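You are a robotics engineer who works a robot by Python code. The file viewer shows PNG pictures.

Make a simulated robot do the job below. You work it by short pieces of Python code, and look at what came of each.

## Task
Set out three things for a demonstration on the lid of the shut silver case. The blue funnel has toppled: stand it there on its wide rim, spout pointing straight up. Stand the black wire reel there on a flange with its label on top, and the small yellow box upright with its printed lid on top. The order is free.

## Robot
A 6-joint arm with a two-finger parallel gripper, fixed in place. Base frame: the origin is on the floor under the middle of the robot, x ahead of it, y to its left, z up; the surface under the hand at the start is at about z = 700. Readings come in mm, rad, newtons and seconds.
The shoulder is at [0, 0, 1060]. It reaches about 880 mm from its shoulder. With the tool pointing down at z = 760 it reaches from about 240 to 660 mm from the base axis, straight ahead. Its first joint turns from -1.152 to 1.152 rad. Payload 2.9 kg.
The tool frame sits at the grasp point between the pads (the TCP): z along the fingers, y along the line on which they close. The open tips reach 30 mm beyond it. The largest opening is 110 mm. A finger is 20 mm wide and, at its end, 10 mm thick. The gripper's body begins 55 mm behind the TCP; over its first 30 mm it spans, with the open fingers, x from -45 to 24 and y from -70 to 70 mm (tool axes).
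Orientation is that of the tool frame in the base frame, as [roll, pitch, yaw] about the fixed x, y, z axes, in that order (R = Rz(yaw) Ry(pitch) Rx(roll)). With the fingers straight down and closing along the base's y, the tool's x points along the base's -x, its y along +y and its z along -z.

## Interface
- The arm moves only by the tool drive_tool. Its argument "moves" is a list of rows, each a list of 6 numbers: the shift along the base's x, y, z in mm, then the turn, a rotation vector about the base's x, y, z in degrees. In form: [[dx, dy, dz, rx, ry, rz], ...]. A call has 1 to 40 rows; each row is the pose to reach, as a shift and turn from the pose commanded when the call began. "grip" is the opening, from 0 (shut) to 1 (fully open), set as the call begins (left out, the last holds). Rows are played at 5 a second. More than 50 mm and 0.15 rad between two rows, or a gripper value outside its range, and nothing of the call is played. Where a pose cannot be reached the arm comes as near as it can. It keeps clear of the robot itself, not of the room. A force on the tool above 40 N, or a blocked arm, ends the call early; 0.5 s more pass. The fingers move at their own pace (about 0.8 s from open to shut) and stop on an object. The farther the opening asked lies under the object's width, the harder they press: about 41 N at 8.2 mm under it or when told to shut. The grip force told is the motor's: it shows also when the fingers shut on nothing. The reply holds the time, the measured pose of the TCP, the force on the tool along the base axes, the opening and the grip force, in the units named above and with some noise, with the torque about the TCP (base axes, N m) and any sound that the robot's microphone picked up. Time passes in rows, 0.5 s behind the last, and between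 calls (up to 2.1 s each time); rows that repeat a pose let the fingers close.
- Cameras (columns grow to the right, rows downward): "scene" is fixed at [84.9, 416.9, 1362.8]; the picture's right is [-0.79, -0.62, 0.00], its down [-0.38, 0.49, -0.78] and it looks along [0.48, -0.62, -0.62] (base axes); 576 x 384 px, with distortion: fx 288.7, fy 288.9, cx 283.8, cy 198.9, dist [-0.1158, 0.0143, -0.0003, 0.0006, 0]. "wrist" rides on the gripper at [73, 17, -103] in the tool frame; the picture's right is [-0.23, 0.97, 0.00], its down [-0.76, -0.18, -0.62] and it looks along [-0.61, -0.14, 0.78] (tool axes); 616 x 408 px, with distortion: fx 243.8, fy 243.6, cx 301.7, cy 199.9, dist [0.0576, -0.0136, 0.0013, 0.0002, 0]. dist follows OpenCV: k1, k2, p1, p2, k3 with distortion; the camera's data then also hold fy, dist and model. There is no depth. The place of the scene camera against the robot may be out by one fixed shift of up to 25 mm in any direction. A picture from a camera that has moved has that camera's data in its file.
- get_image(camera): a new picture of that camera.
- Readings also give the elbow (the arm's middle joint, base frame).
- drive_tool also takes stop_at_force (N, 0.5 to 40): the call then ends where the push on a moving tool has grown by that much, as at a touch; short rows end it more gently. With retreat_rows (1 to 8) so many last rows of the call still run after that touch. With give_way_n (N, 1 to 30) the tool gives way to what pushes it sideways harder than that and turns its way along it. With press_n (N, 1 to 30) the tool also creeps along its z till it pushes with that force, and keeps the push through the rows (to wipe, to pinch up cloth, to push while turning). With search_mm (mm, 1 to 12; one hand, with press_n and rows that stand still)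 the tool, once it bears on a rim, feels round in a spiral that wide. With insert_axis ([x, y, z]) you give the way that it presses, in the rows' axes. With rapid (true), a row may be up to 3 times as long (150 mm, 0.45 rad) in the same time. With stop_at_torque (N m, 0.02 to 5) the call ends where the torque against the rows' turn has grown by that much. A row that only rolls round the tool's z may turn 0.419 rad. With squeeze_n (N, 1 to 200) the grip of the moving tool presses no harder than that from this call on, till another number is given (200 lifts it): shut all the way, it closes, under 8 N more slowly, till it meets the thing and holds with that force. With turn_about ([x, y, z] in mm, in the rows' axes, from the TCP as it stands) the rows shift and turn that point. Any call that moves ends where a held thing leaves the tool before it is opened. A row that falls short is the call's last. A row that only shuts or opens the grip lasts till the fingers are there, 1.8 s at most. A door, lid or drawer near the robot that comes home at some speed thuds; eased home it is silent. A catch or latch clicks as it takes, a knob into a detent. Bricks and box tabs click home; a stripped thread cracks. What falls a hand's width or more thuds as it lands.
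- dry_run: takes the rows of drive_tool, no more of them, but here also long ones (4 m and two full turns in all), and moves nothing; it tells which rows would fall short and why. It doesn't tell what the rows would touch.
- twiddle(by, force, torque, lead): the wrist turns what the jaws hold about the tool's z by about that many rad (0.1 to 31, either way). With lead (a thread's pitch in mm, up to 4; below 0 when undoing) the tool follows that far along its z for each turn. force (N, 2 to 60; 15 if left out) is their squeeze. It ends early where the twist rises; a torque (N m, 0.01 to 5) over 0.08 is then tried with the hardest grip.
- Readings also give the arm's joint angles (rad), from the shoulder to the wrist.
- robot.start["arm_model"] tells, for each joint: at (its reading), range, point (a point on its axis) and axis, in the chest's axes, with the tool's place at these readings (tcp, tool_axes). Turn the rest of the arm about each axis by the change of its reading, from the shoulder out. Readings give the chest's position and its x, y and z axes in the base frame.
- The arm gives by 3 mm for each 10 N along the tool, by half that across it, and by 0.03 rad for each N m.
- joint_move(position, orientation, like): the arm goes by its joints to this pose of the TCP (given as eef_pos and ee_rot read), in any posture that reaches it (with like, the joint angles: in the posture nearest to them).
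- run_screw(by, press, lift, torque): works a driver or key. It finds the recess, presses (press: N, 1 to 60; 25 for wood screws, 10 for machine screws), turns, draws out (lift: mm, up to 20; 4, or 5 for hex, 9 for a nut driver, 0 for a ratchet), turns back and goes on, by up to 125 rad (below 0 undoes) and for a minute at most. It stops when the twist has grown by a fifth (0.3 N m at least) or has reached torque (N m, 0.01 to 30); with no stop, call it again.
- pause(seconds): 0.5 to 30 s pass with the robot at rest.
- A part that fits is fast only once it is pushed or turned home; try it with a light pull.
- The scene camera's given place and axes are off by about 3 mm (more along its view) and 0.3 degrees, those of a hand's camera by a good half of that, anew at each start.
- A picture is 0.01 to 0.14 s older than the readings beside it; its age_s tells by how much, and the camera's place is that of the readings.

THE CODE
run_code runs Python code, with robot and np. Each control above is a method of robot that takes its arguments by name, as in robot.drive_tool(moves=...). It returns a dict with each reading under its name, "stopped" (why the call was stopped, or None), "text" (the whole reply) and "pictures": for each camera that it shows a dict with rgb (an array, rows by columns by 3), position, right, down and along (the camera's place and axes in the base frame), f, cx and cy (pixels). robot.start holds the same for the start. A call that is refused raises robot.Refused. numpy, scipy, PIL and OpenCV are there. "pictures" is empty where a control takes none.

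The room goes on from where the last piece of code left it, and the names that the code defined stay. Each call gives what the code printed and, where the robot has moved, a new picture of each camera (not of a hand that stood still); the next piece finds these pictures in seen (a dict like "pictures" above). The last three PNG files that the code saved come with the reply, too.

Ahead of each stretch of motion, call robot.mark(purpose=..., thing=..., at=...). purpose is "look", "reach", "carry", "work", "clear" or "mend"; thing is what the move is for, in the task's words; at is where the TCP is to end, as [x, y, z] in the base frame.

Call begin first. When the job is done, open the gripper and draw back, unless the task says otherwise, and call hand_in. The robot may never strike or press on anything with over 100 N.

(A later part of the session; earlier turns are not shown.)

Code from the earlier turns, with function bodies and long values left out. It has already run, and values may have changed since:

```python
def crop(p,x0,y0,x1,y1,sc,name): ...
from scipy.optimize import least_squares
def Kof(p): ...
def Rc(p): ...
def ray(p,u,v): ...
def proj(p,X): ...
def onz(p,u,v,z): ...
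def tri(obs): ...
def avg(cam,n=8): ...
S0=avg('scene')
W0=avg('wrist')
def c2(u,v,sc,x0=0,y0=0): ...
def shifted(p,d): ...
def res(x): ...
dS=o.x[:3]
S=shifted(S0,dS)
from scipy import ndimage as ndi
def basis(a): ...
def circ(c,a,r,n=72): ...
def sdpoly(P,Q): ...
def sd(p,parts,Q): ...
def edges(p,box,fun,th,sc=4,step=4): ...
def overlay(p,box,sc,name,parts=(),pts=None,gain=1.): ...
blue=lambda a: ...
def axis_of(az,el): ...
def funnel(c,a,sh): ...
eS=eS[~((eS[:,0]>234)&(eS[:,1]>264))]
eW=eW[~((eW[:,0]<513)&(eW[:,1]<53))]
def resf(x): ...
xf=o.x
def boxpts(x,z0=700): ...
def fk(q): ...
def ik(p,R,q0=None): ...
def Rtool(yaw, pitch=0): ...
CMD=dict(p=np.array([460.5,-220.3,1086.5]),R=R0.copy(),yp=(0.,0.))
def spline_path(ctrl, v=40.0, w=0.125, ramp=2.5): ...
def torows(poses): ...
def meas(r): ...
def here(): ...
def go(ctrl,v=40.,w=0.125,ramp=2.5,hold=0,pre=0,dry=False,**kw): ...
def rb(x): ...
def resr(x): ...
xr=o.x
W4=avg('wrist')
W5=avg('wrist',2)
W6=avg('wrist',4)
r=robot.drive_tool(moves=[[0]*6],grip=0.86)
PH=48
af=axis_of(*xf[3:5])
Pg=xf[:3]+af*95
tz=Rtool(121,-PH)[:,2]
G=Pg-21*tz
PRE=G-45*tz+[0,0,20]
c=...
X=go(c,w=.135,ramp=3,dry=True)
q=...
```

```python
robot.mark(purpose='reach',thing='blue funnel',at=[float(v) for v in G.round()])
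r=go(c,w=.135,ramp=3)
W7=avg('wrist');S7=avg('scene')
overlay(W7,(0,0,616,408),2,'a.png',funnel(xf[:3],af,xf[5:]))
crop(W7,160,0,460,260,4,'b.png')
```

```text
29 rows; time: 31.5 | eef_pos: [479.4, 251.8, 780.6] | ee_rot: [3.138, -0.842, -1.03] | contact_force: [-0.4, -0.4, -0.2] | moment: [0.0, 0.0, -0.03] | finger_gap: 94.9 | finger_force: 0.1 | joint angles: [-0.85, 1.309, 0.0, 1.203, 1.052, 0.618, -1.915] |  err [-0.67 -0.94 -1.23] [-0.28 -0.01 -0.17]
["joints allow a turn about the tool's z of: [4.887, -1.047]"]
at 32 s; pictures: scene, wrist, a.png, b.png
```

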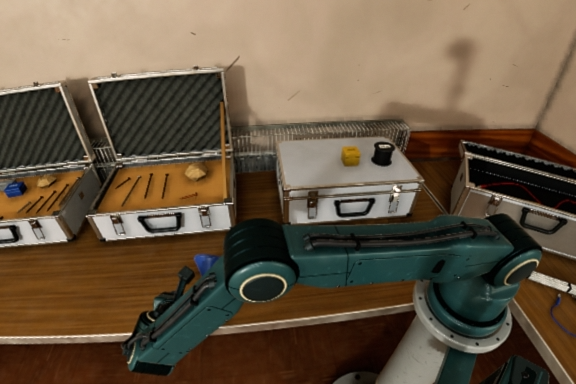

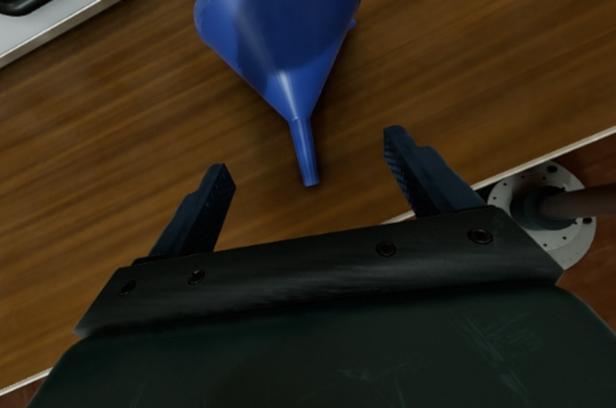

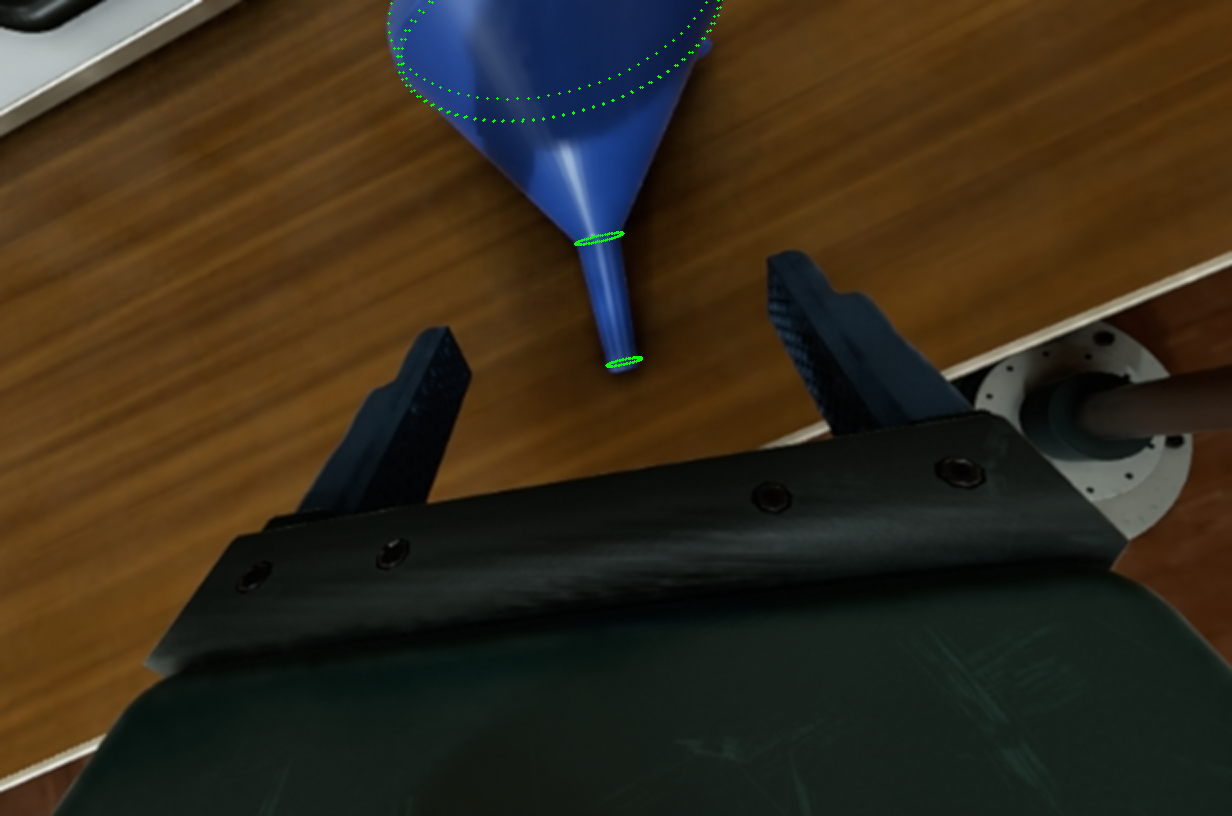

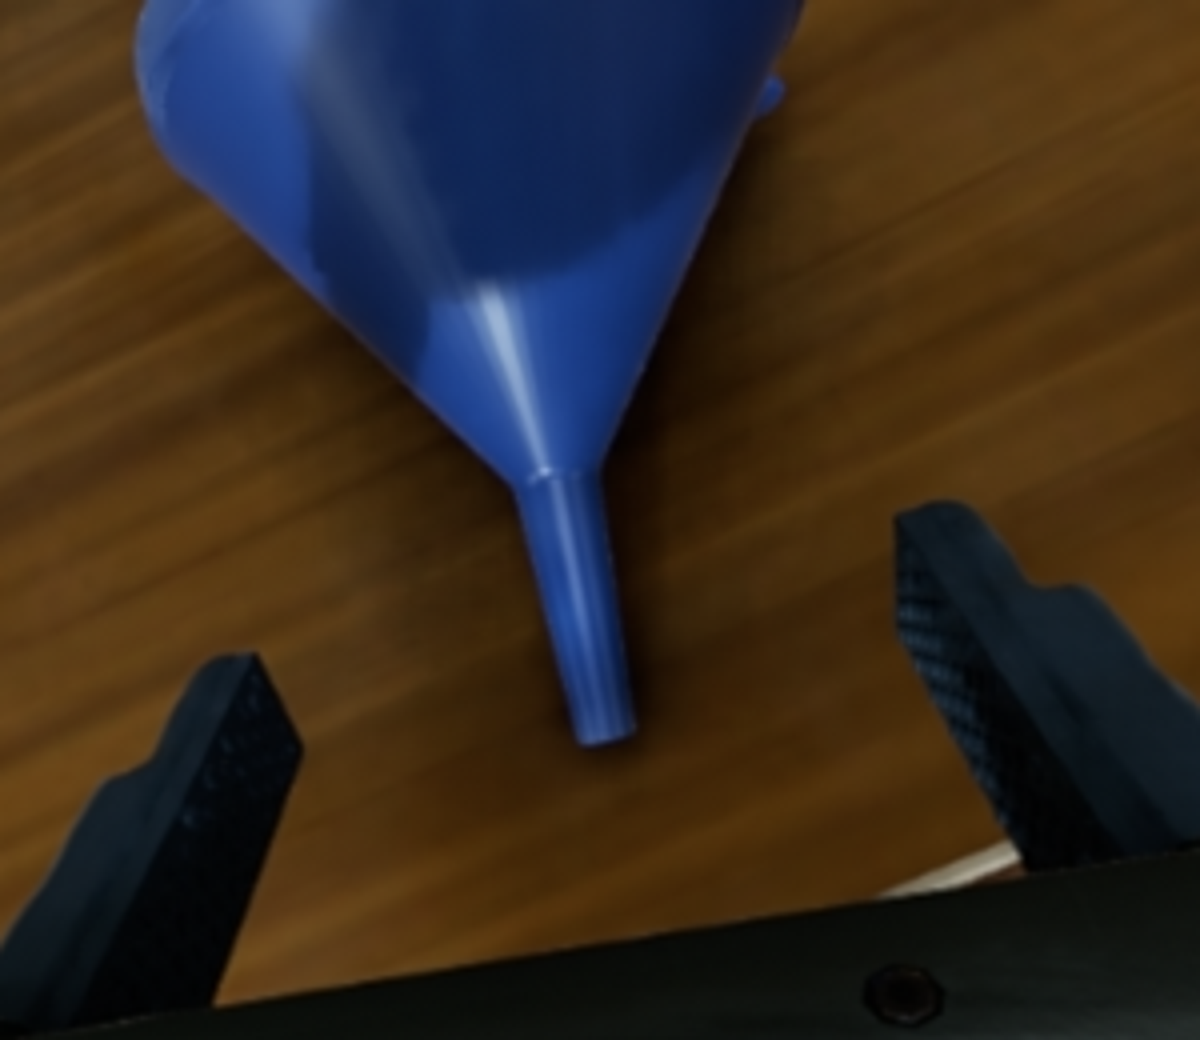

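```python
def refine(p,Q,parts,rng=2.5):
    img=p['rgb'].astype(float);e=.2
    n=np.c_[sd(p,parts,Q+[e,0])-sd(p,parts,Q-[e,0]),sd(p,parts,Q+[0,e])-sd(p,parts,Q-[0,e])];n/=np.linalg.norm(n,axis=1)[:,None]
    t=np.arange(-rng-.5,rng+.51,.1);P=Q[:,None]+t[None,:,None]*n[:,None]
    V=np.stack([ndi.map_coordinates(img[...,k],[P[...,1],P[...,0]],order=3,mode='nearest') for k in range(3)],-1)
    g=np.linalg.norm(V[:,10:]-V[:,:-10],axis=2);i=g.argmax(1);ok=(i>0)&(i<g.shape[1]-1)
    return (Q+t[i+5][:,None]*n)[ok]
P=funnel(xf[:3],af,xf[5:])
e7=edges(W7,(170,0,400,200),blue,0.0,step=6);e7=e7[~((e7[:,0]>345)&(e7[:,1]>15)&(e7[:,1]<33))]
e7r=refine(W7,e7,P);eSr=refine(S,eS,P);eWr=refine(W0,eW,P)
def resf(x,wt=1):
    a=axis_of(x[3],x[4]);P=funnel(x[:3],a,x[5:12])
    return np.r_[sd(shifted(S,x[12:15]),P,eSr),sd(shifted(W0,x[15:18]),P,eWr),sd(W7,P,e7r),(x[11]-x[5]+.5)/1,x[12:15]/1.5,x[15:18]/1,wt*(P[0][:,2].min()-P[2][:,2].min())]
for wt in (0,5):
    o=least_squares(resf,np.r_[xf,np.zeros(6)],args=(wt,),loss='soft_l1',f_scale=.4,x_scale=[1,1,1,.02,.02]+[1]*13);x2=o.x
    a2=axis_of(*x2[3:5]);P2=funnel(x2[:3],a2,x2[5:12])
    print(x2,np.degrees(x2[3:5]),np.std(o.fun),[p[:,2].min() for p in P2])
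overlay(W7,(170,0,400,200),5,'a.png',P2,e7r);overlay(S,(185,245,250,315),12,'b.png',[p-x2[12:15] for p in P2],eSr);overlay(W0,(480,0,616,110),8,'c.png',[p-x2[15:18] for p in P2],eWr)
p7,R7=meas(r)
for sy in (-1,1):
    print(proj(W7,[p7+R7@np.array([sx*10,sy*94.9/2,30]) for sx in (1,-1)]))
print([c2(u,v,4,160,0) for u,v in [(257,652),(305,750),(894,517),(897,632)]])
```

```text
[548.92 137.75 755.22   2.1   -0.4   56.79   6.39  71.68   8.57 123.61   6.01  56.02  -1.3    0.63  -0.48  -1.26   1.06   2.72] [120.53 -23.12] 0.43282816959865206 [np.float64(700.4853604179086), np.float64(701.1920731269781), np.float64(701.1623565131031)]
[548.88 137.78 755.39   2.1   -0.41  56.74   6.37  71.75   8.55 123.69   6.08  56.04  -1.28   0.64  -0.54  -1.39   0.88   3.06] [120.5  -23.32] 0.4383734560715913 [np.float64(700.7662380548566), np.float64(701.4062689344901), np.float64(700.8394770082122)]
[[224.31 161.98]
 [236.99 187.41]]
[[380.37 128.4 ]
 [381.21 158.98]]
[(223.875, 162.625), (235.875, 187.125), (383.125, 128.875), (383.875, 157.625)]
at 32 s; pictures: a.png, b.png, c.png
```

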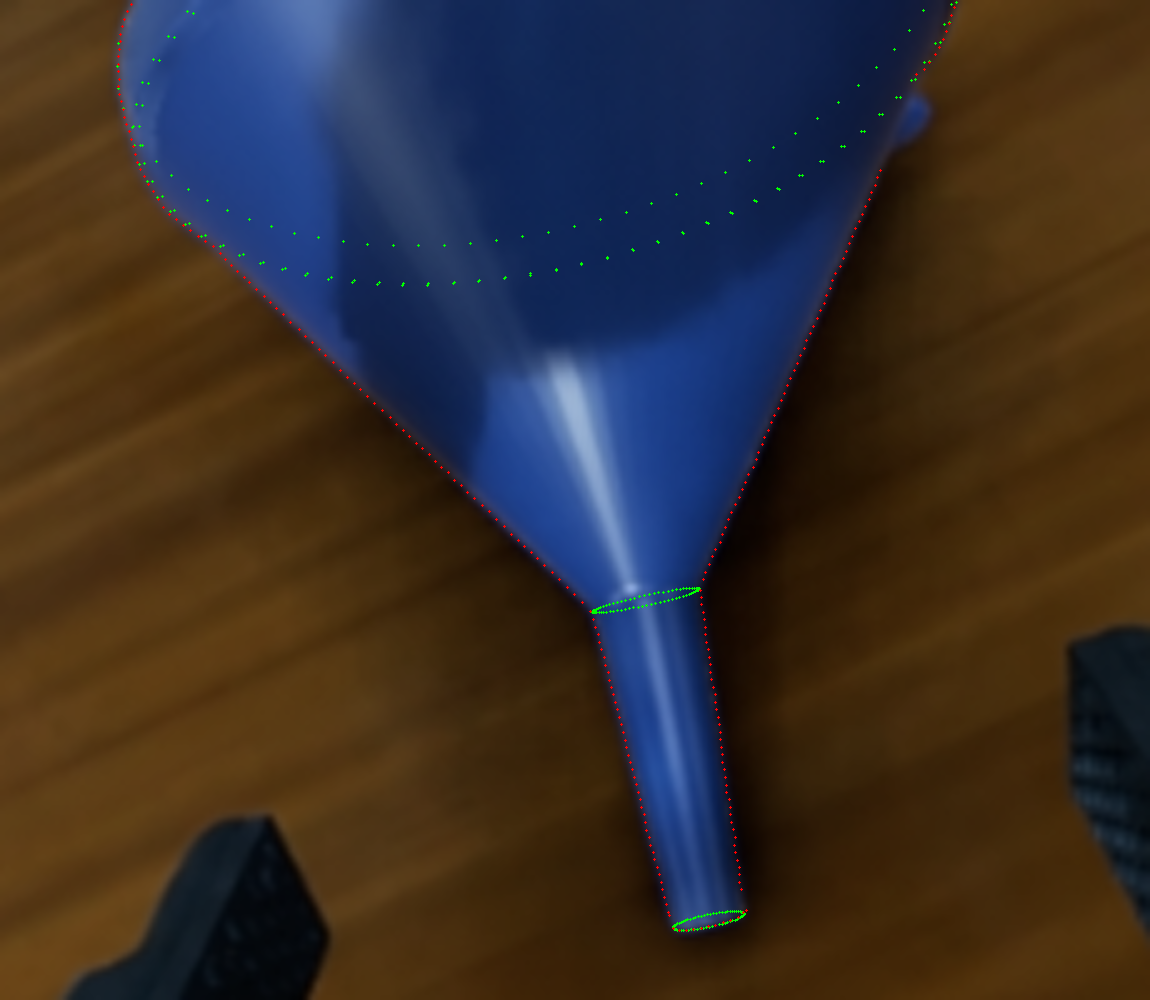

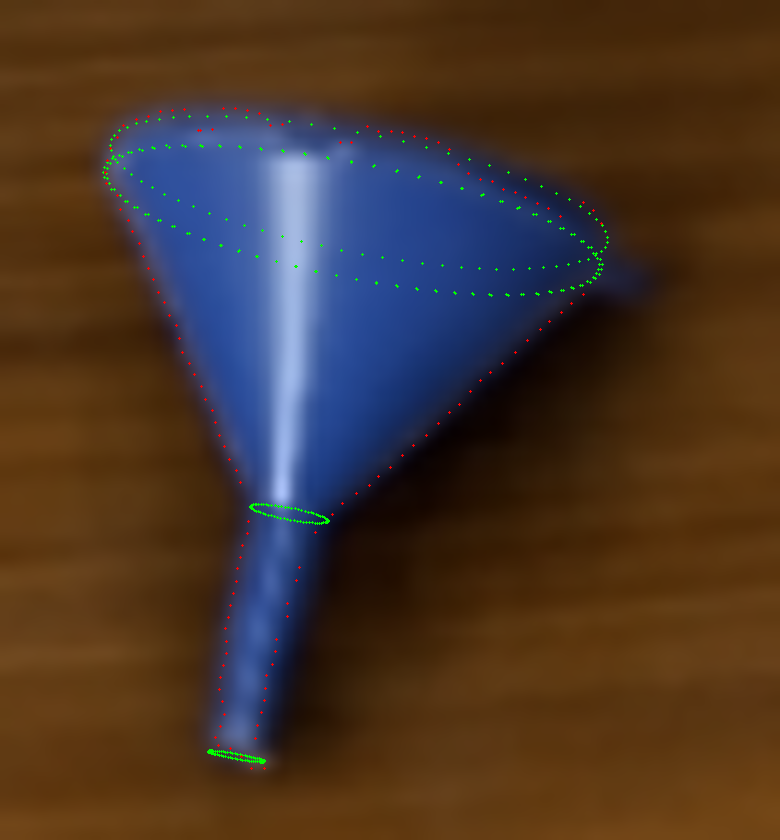

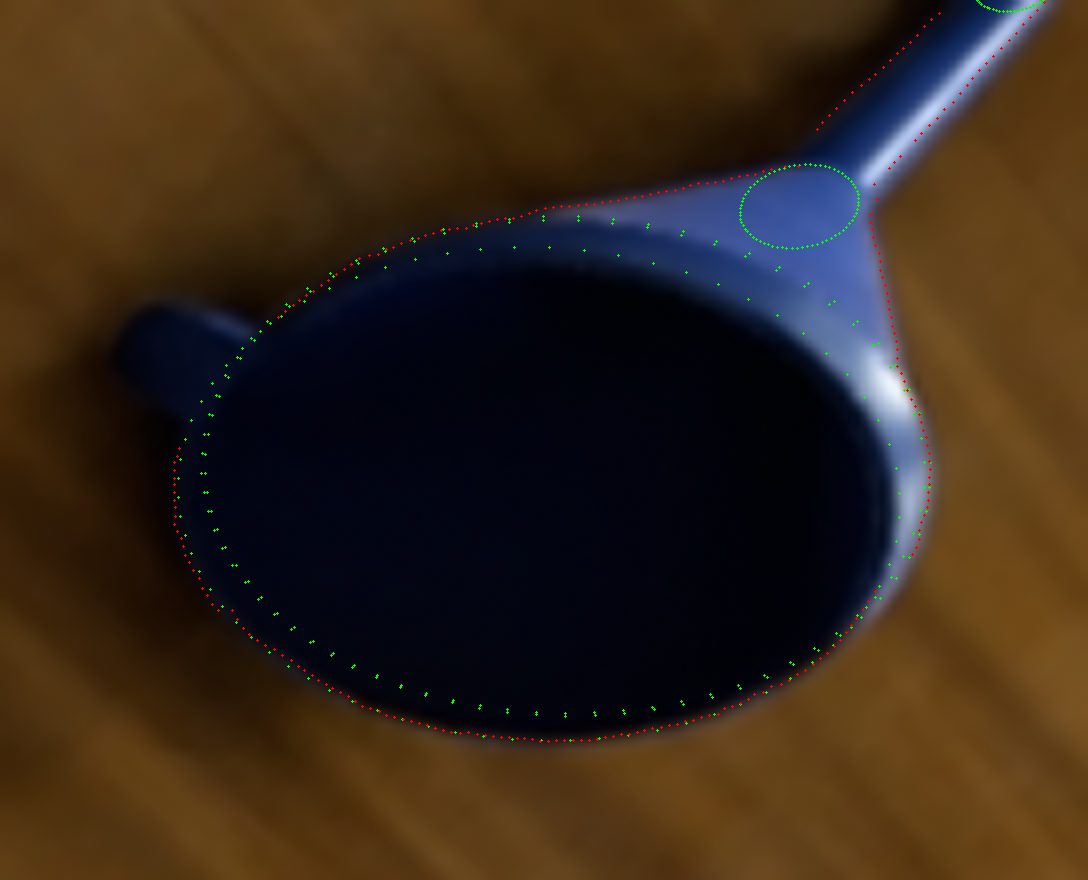

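```python
SH=x2[5:12].copy()
Pg=x2[:3]+a2*93;Rg=Rtool(120.6,-PH);G=Pg-20*Rg[:,2];print(G,min((G+Rg@[sx,0,30])[2] for sx in (-10,10)))
r=go([[*(G-12*Rg[:,2]+[0,0,12]),120.6,-PH],[*G,120.6,-PH]],v=16,ramp=2.5,grip=0.38)
W8=avg('wrist',4)
overlay(W8,(150,0,450,260),4,'a.png',P2)
p8,R8=meas(r);print('spout in tool',R8.T@(Pg-p8))
if not r['stopped'] and np.linalg.norm(r['contact_force'])<3:
    r=robot.drive_tool(moves=[[0]*6],grip=0,squeeze_n=30);print(r['text'])
    W9=avg('wrist');p9,R9=meas(r)
    overlay(W9,(150,0,450,260),4,'b.png',P2)
```

```text
[497.97 224.16 731.95] 704.4478883133975
7 rows; time: 33.4 | eef_pos: [497.9, 224.2, 731.5] | ee_rot: [-3.141, -0.839, -1.036] | contact_force: [0.1, -0.1, -0.7] | moment: [0.01, -0.03, -0.03] | finger_gap: 47.1 | finger_force: 0.1 | joint angles: [-0.789, 1.414, 0.0, 1.154, 1.002, 0.546, -1.883] |  err [-0.07  0.04 -0.45] [-0.05 -0.06  0.07]
["joints allow a turn about the tool's z of: [4.887, -1.047]"]
spout in tool [ 0.36 -0.02 19.75]
time: 35.3
eef_pos: [497.7, 224.0, 731.5]
ee_rot: [3.14, -0.839, -1.036]
contact_force: [-0.6, -0.1, 0.3]
mean force: [-0.16, -0.23, 0.13]
moment: [0.0, 0.02, 0.02]
finger_gap: 16.4
finger_force: 24.9
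joint angles: [-0.789, 1.414, 0.0, 1.154, 1.0, 0.546, -1.883]
elbow: [260.0, 260.2, 1089.4]
joints allow a turn about the tool's z of: [4.887, -1.047]
chest position: [-0.2, 0.2, 1060.2]
chest axes: [[1.0, 0.0, 0.0], [0.0, 1.0, 0.0], [0.0, 0.0, 1.0]]
at 35 s; pictures: scene, wrist, a.png, b.png
```

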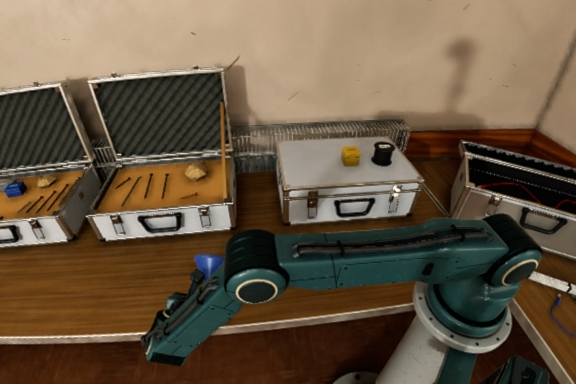

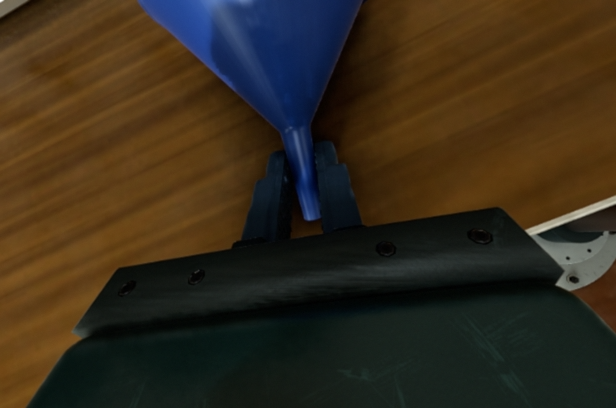

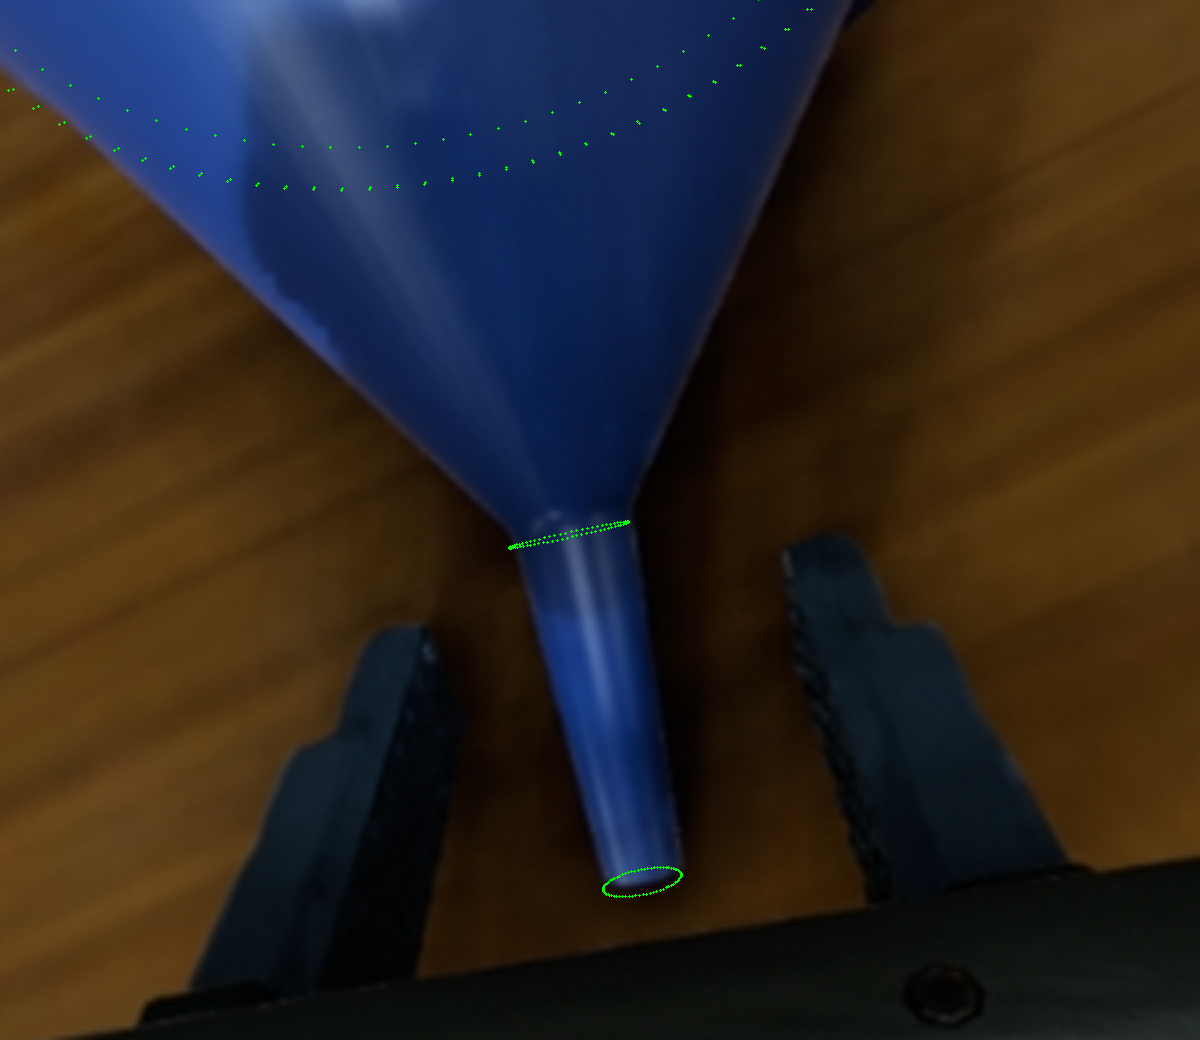

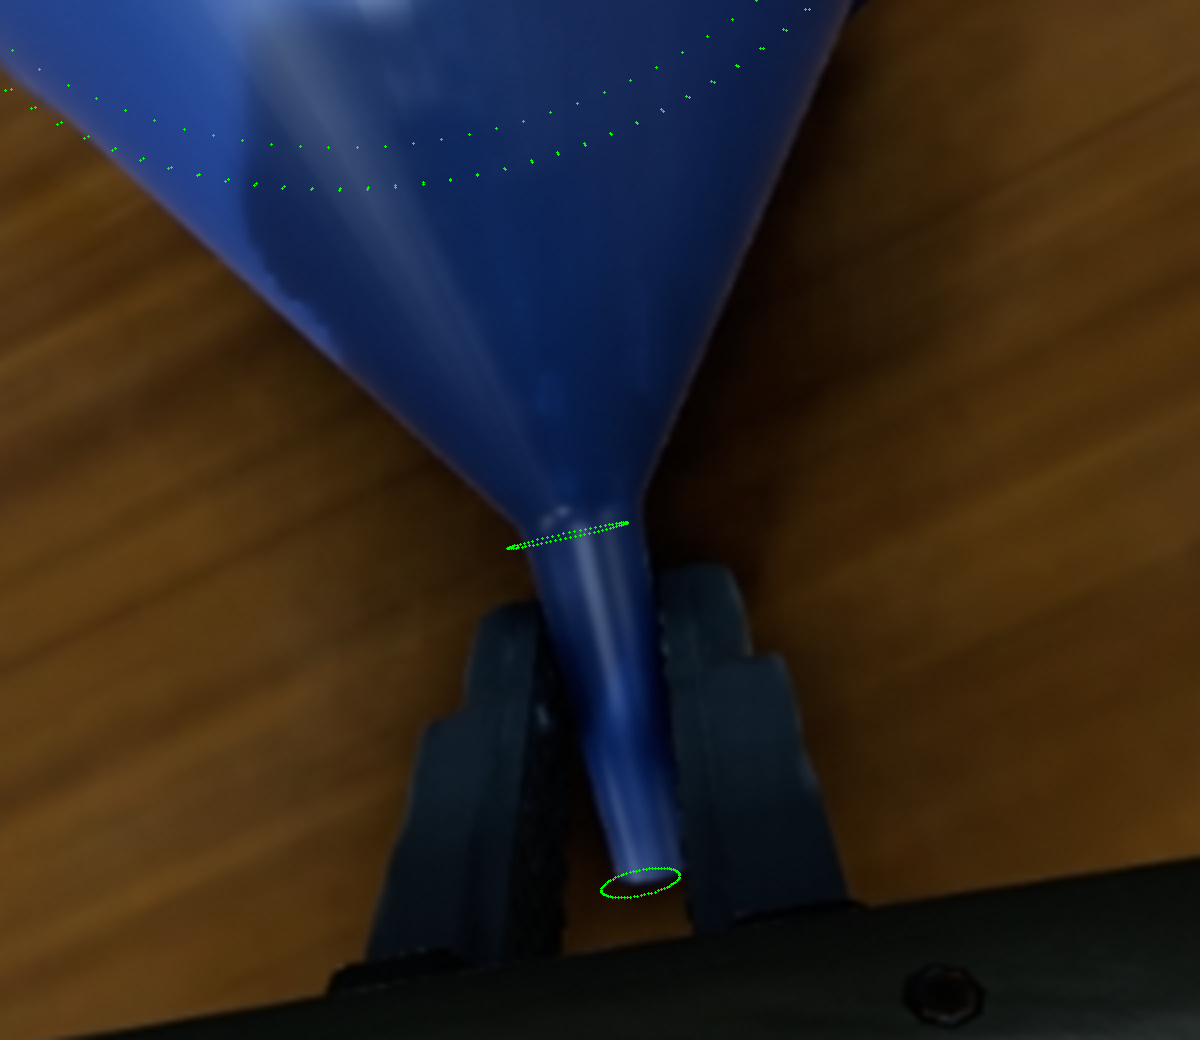

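```python
ct=R9.T@(x2[:3]-p9);at=R9.T@a2;print(ct,at)
PP=65.3;Rp=Rtool(0,PP);print(Rp@at)
FP=np.array([529,-296,859.]);TP=FP-Rp@ct;print('place tcp',TP)
print('open case corner',onz(S,*c2(590,572,2.5),700),'top',[onz(S,*c2(585,503,2.5),z) for z in (810,830)])
c=[[G[0],G[1],800,120.6,-PH],[495,215,890,114,-36],[500,70,1010,72,8],[505,-150,1035,22,52],[TP[0],TP[1]+8,1025,0,PP],[TP[0],TP[1],TP[2]+20,0,PP]]
X=go(c,w=.125,ramp=3,dry=True)
FT=np.vstack(funnel(ct,at,SH)+[R9.T@(np.array([512,90,705])-p9)])
q=np.array(r['joint angles'])
for x in X:
    R=Rtool(*x[3:]);F=x[:3]+FT@R.T;q,e=ik(x[:3],R,q)
    print(x.round(),'low',F[:,2].min().round(),'front',((F[:,:2]-[522,-130])@[-.69,.72]).min().round(),'cam',(x[:3]+R@[73,17,-103]).round(),np.degrees(q).round(),round(e,1))
```

```text
[84.77 -0.18 58.63] [-0.91 -0.   -0.42]
[-0. -0.  1.]
place tcp [ 511.16 -295.82  960.51]
open case corner [639.89 -24.6  700.  ] top [array([642.36, -34.63, 810.  ]), array([622.82, -18.6 , 830.  ])]
29 every row is in reach
[498. 224. 739. 121. -48.] low 708.0 front 149.0 cam [469. 239. 862.] [ -45.   80.    0.   67.   58.   32. -108.] 0.0
[498. 224. 758. 120. -48.] low 727.0 front 149.0 cam [470. 239. 882.] [ -45.   77.    0.   69.   58.   32. -109.] 0.0
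[498. 222. 791. 120. -46.] low 756.0 front 148.0 cam [471. 235. 915.] [ -45.   72.    0.   72.   57.   34. -109.] 0.0
[497. 217. 829. 117. -43.] low 787.0 front 146.0 cam [475. 223. 954.] [ -43.   66.    0.   76.   55.   37. -109.] 0.0
[497. 206. 863. 113. -37.] low 811.0 front 140.0 cam [480. 203. 989.] [ -40.   60.    0.   78.   51.   42. -108.] 0.0
[497. 193. 888. 109. -32.] low 825.0 front 132.0 cam [ 483.  180. 1014.] [ -37.   55.    0.   80.   46.   46. -105.] 0.0
[497. 179. 908. 104. -26.] low 836.0 front 123.0 cam [ 485.  155. 1033.] [ -33.   51.    0.   82.   40.   49. -101.] 0.0
[497. 163. 925.  99. -21.] low 845.0 front 114.0 cam [ 485.  130. 1048.] [-29.  47.   0.  83.  33.  52. -96.] 0.0
[497. 147. 941.  95. -16.] low 852.0 front 104.0 cam [ 484.  104. 1060.] [-25.  44.   0.  85.  26.  54. -90.] 0.0
[498. 130. 954.  90. -11.] low 858.0 front 95.0 cam [ 481.   78. 1069.] [-21.  41.   0.  87.  18.  55. -84.] 0.0
[498. 112. 966.  85.  -6.] low 863.0 front 87.0 cam [ 476.   52. 1076.] [-16.  38.   0.  89.  10.  55. -77.] 0.0
[499.  94. 977.  80.  -1.] low 868.0 front 79.0 cam [ 470.   27. 1082.] [-11.  36.   0.  90.   2.  54. -70.] 0.0
[500.  75. 987.  75.   4.] low 873.0 front 71.0 cam [ 462.    2. 1085.] [ -6.  34.   0.  92.  -6.  52. -64.] 0.0
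[500.  55. 995.  70.   9.] low 877.0 front 62.0 cam [ 454.  -22. 1086.] [ -2.  32.   0.  94. -13.  50. -59.] 0.0
[ 501.   34. 1002.   65.   13.] low 881.0 front 54.0 cam [ 445.  -44. 1086.] [  3.  31.   0.  96. -18.  47. -54.] 0.0
[ 501.   13. 1009.   60.   18.] low 885.0 front 45.0 cam [ 435.  -66. 1084.] [  8.  30.   0.  97. -23.  43. -50.] 0.0
[ 502.   -9. 1014.   55.   23.] low 889.0 front 35.0 cam [ 426.  -86. 1080.] [ 12.  29.   0.  99. -27.  39. -47.] 0.0
[ 502.  -31. 1018.   49.   28.] low 892.0 front 23.0 cam [ 416. -106. 1076.] [ 17.  28.   0. 101. -31.  34. -45.] 0.0
[ 503.  -55. 1022.   44.   32.] low 896.0 front 10.0 cam [ 408. -124. 1070.] [ 21.  28.   0. 103. -34.  29. -44.] 0.0
[ 504.  -79. 1024.   39.   37.] low 900.0 front -5.0 cam [ 400. -141. 1063.] [ 25.  28.   0. 105. -36.  24. -42.] 0.0
[ 504. -105. 1026.   34.   41.] low 903.0 front -22.0 cam [ 393. -158. 1056.] [ 29.  28.   0. 107. -38.  19. -42.] 0.0
[ 505. -131. 1028.   28.   45.] low 907.0 front -42.0 cam [ 387. -175. 1048.] [ 33.  29.   0. 109. -40.  13. -41.] 0.0
[ 506. -160. 1029.   23.   50.] low 911.0 front -64.0 cam [ 383. -192. 1039.] [ 36.  30.   0. 110. -41.   7. -41.] 0.0
[ 507. -190. 1028.   17.   54.] low 914.0 front -89.0 cam [ 381. -210. 1030.] [ 39.  31.   0. 110. -42.   1. -41.] 0.0
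[ 508. -222. 1026.   11.   58.] low 915.0 front -116.0 cam [ 381. -230. 1019.] [ 42.  33.   0. 110. -43.  -5. -40.] 0.0
[ 510. -256. 1019.    5.   62.] low 912.0 front -146.0 cam [ 383. -251. 1003.] [ 45.  36.   0. 110. -44. -11. -40.] 0.0
[ 511. -284. 1003.    1.   65.] low 900.0 front -171.0 cam [ 386. -270.  981.] [ 47.  39.   0. 109. -44. -17. -41.] 0.0
[ 511. -294.  987.    0.   65.] low 885.0 front -180.0 cam [ 387. -277.  963.] [ 47.  42.   0. 108. -45. -19. -43.] 0.0
[ 511. -296.  981.    0.   65.] low 878.0 front -181.0 cam [ 387. -279.  957.] [ 48.  43.   0. 108. -45. -20. -43.] 0.0
at 35 s; pictures: scene, wrist
```

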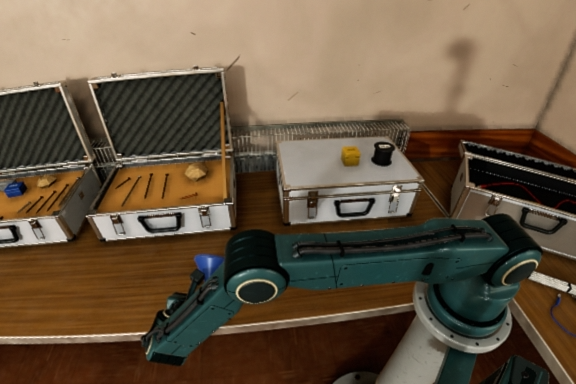

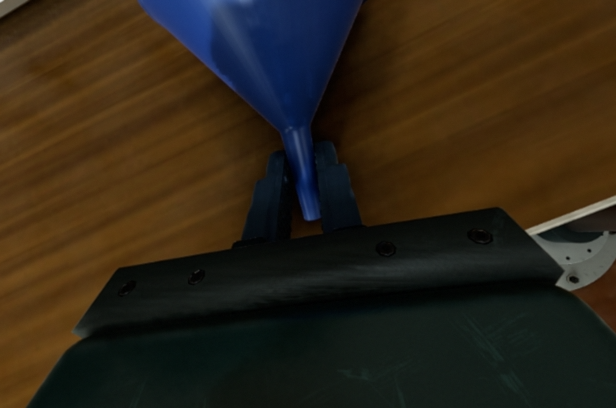

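```python
robot.mark(purpose='carry',thing='blue funnel',at=[float(v) for v in TP.round()])
c[-1][2]=TP[2]+24
r=go(c,w=.125,ramp=3)
W10=avg('wrist');S10=shifted(avg('scene'),dS);p10,R10=meas(r)
P10=funnel(p10+R10@ct,R10@at,SH)
overlay(W10,(100,0,450,260),4,'a.png',P10)
overlay(S10,(280,90,400,190),10,'b.png',P10)
```

```text
29 rows; time: 41.5 | eef_pos: [511.6, -296.6, 984.1] | ee_rot: [-3.14, 1.137, -3.137] | contact_force: [-0.2, 0.4, 0.0] | moment: [0.0, 0.02, 0.0] | finger_gap: 16.4 | finger_force: 25.1 | joint angles: [0.833, 0.742, 0.0, 1.883, -0.787, -0.33, -0.749] |  err [ 0.44 -0.78 -0.41] [-0.04  0.15  0.18]
["joints allow a turn about the tool's z of: [3.665, -2.269]"]
at 42 s; pictures: scene, wrist, a.png, b.png
```

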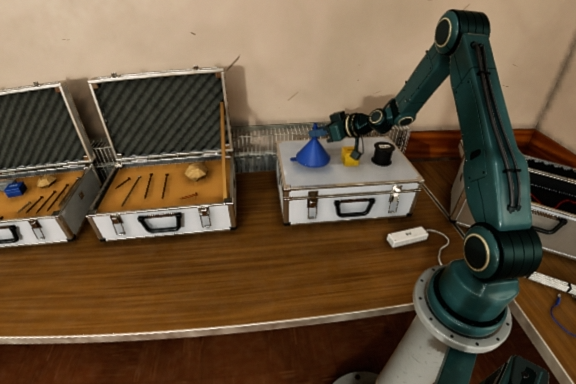

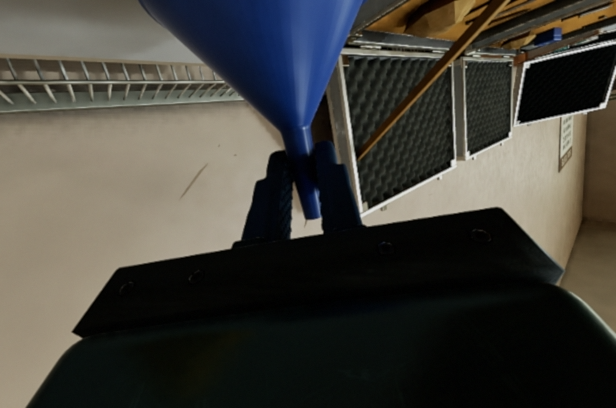

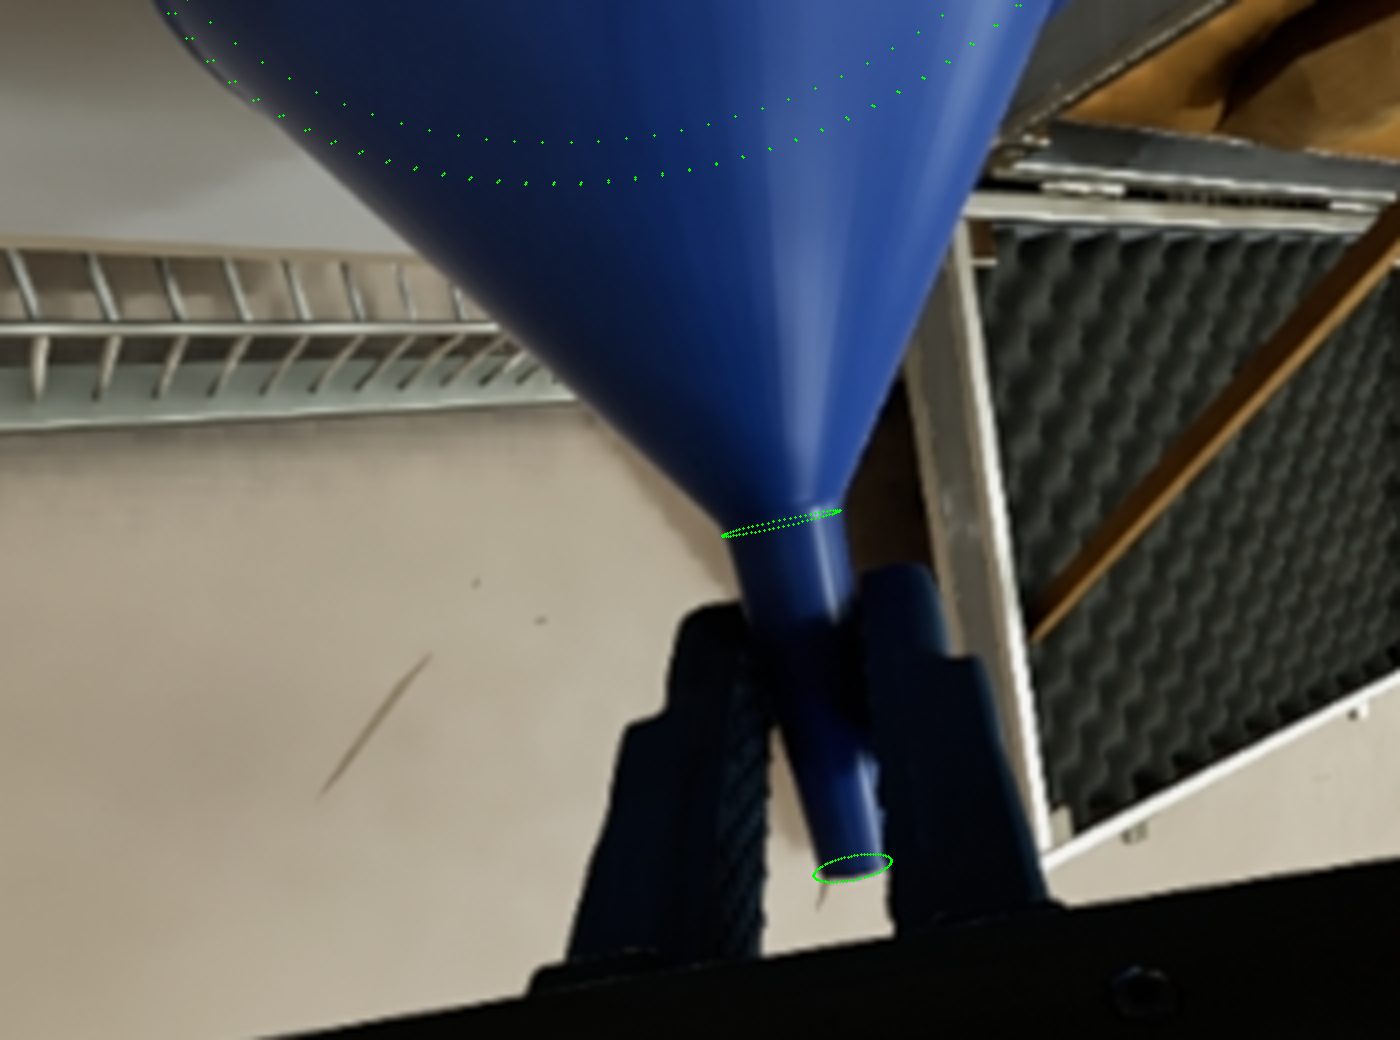

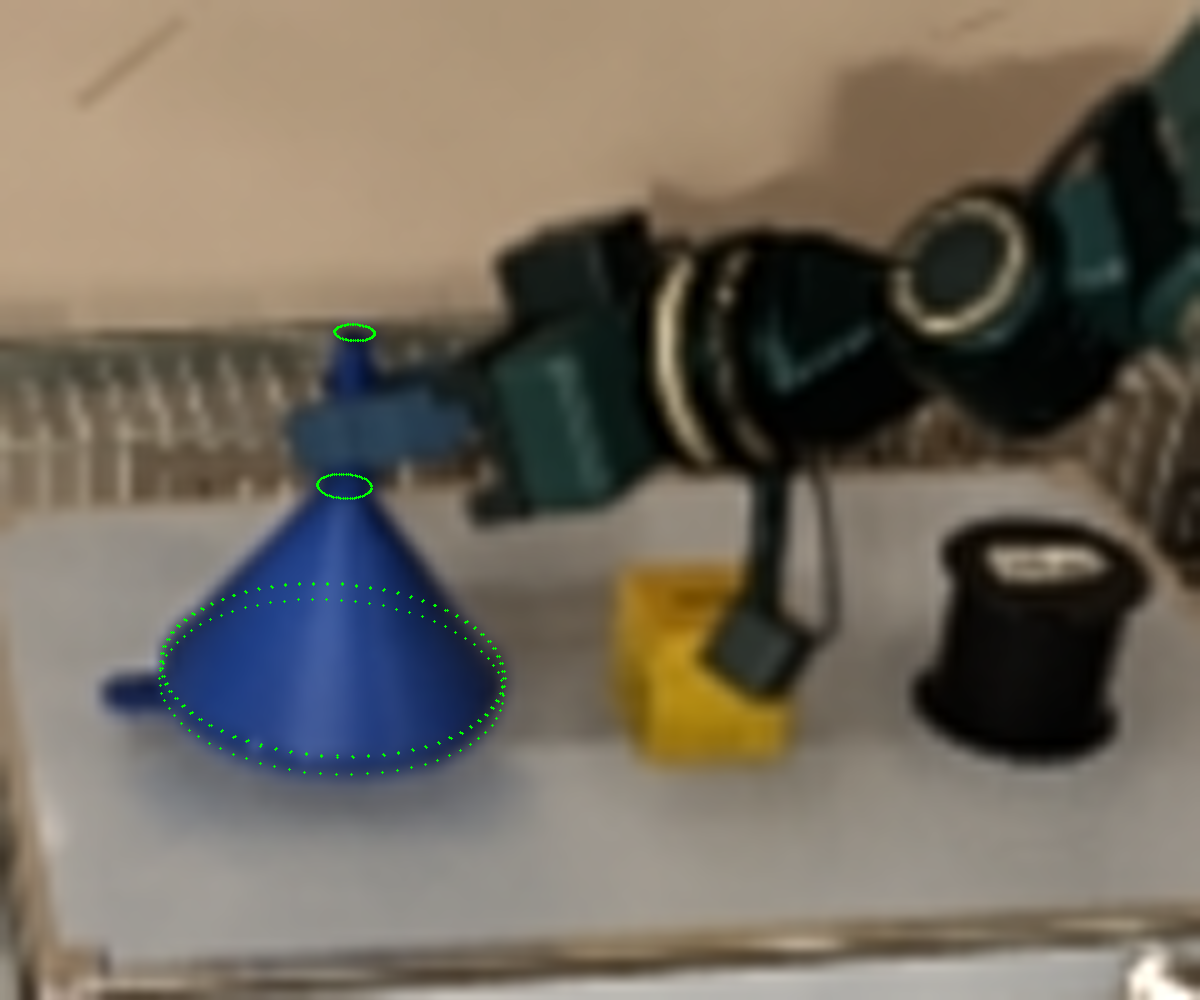

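```python
dz=[-4,-9,-13.5,-17,-19.5,-21.5,-23.5,-25.5,-27.5,-29.5]
r=robot.drive_tool(moves=[[0,0,d,0,0,0] for d in dz],stop_at_force=3);print(r['text'])
p11,R11=meas(r)
CMD['p'][2]=p11[2] if r['stopped'] else CMD['p'][2]+dz[-1]
W11=avg('wrist');S11=shifted(avg('scene'),dS)
P11=funnel(p11+R11@ct,R11@at,SH);print(p11+R11@ct)
overlay(W11,(100,0,450,260),4,'a.png',P11)
overlay(S11,(280,90,400,190),10,'b.png',P11)
```

```text
time: 43.8
eef_pos: [511.5, -296.7, 962.2]
ee_rot: [-3.14, 1.137, -3.135]
contact_force: [-0.6, 0.9, -0.5]
moment: [0.01, 0.01, 0.02]
finger_gap: 16.4
finger_force: 24.7
joint angles: [0.831, 0.794, 0.0, 1.88, -0.799, -0.363, -0.785]
elbow: [189.7, -208.1, 1299.8]
joints allow a turn about the tool's z of: [3.665, -2.094]
chest position: [-0.2, 0.2, 1060.2]
chest axes: [[1.0, 0.0, 0.0], [0.0, 1.0, 0.0], [0.0, 0.0, 1.0]]
stopped in row 9: the force on the tool changed by as much as was asked; the commanded pose now lies on the row's line, as far along as the tool got
[ 529.07 -296.86  860.64]
at 44 s; pictures: scene, wrist, a.png, b.png
```

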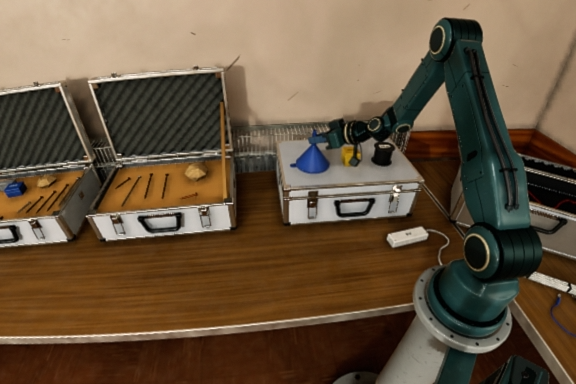

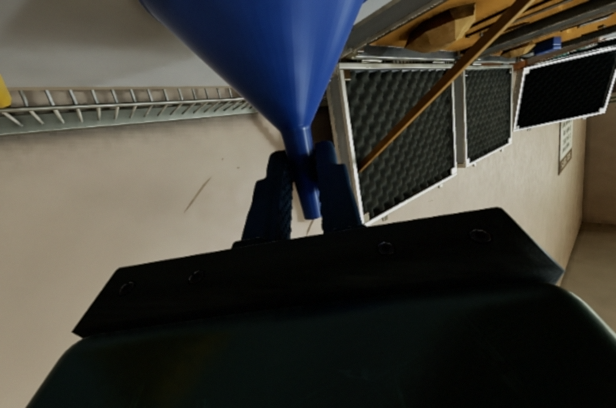

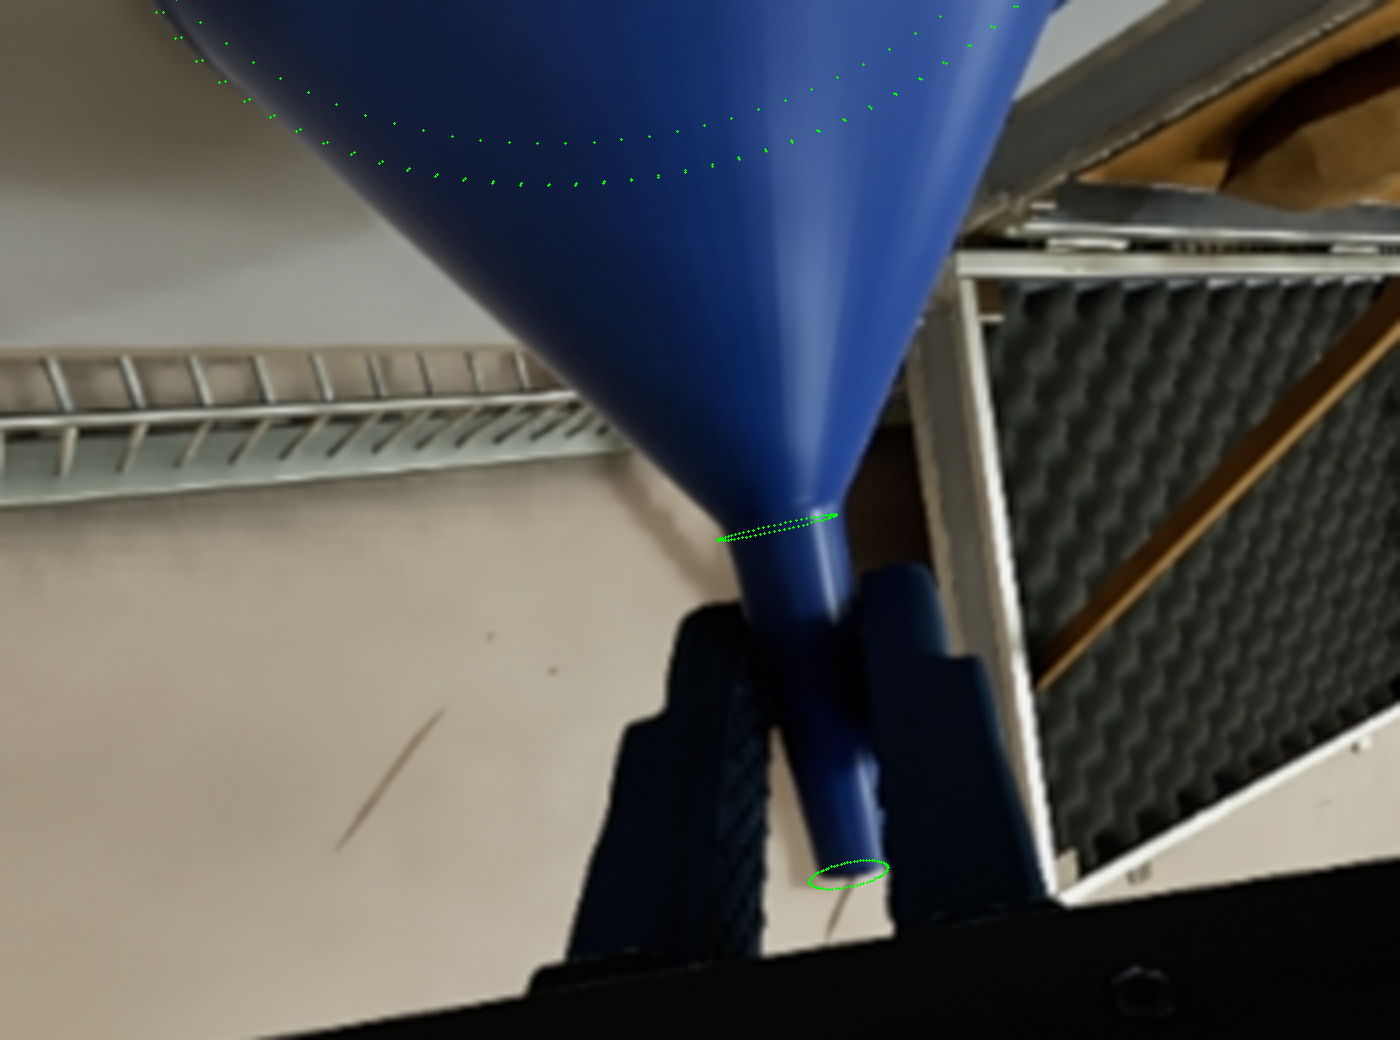

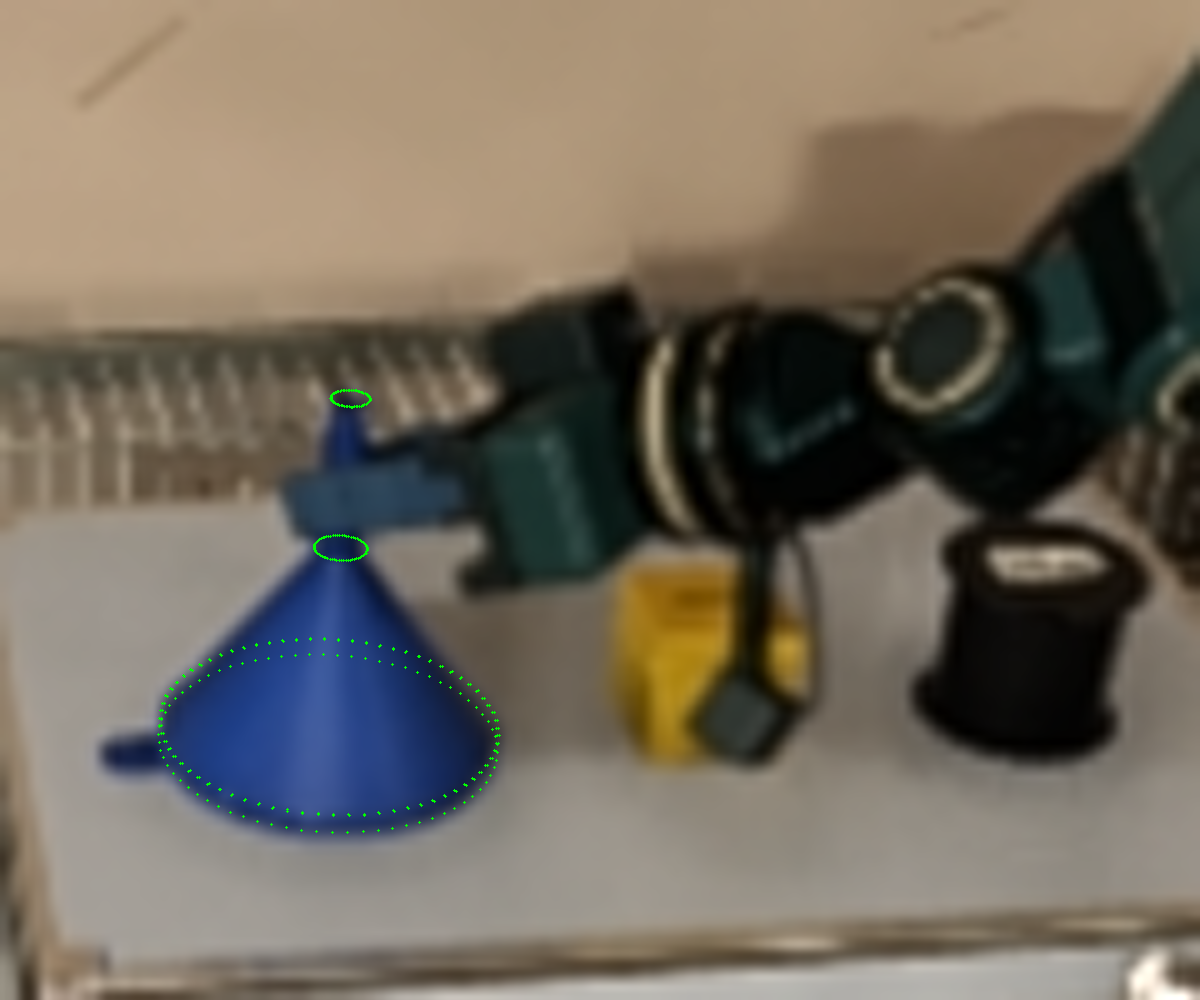

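```python
END=[450,-265,1085]
robot.mark(purpose='clear',thing='blue funnel',at=END)
r=robot.drive_tool(moves=[[0]*6],grip=0.7);print(r['finger_gap'],r['contact_force'])
assert r['finger_gap']>50
r=go([[480,-295,1000,0,PP],[*END,0,PP]],v=32,ramp=2.5)
S12=shifted(avg('scene'),dS);W12=avg('wrist')
overlay(S12,(270,90,430,200),8,'a.png',funnel(np.array([529,-297,859.5]),np.array([0,0,1.]),SH))
crop(np.vstack([S0['rgb'],S12['rgb']]),0,0,576,768,2,'b.png')
```

```text
77.0 [0.5, -0.3, 0.6]
7 rows; time: 46.5 | eef_pos: [450.6, -265.6, 1085.4] | ee_rot: [-3.14, 1.137, -3.137] | contact_force: [0.8, 0.3, 0.8] | moment: [0.01, 0.0, 0.0] | finger_gap: 77.0 | finger_force: 0.0 | joint angles: [0.894, 0.408, 0.0, 2.075, -0.803, -0.194, -0.681] |  err [ 0.6 -0.6  0.4] [-0.04  0.15  0.18]
["joints allow a turn about the tool's z of: [3.665, -2.269]"]
at 47 s; pictures: scene, wrist, a.png, b.png
```

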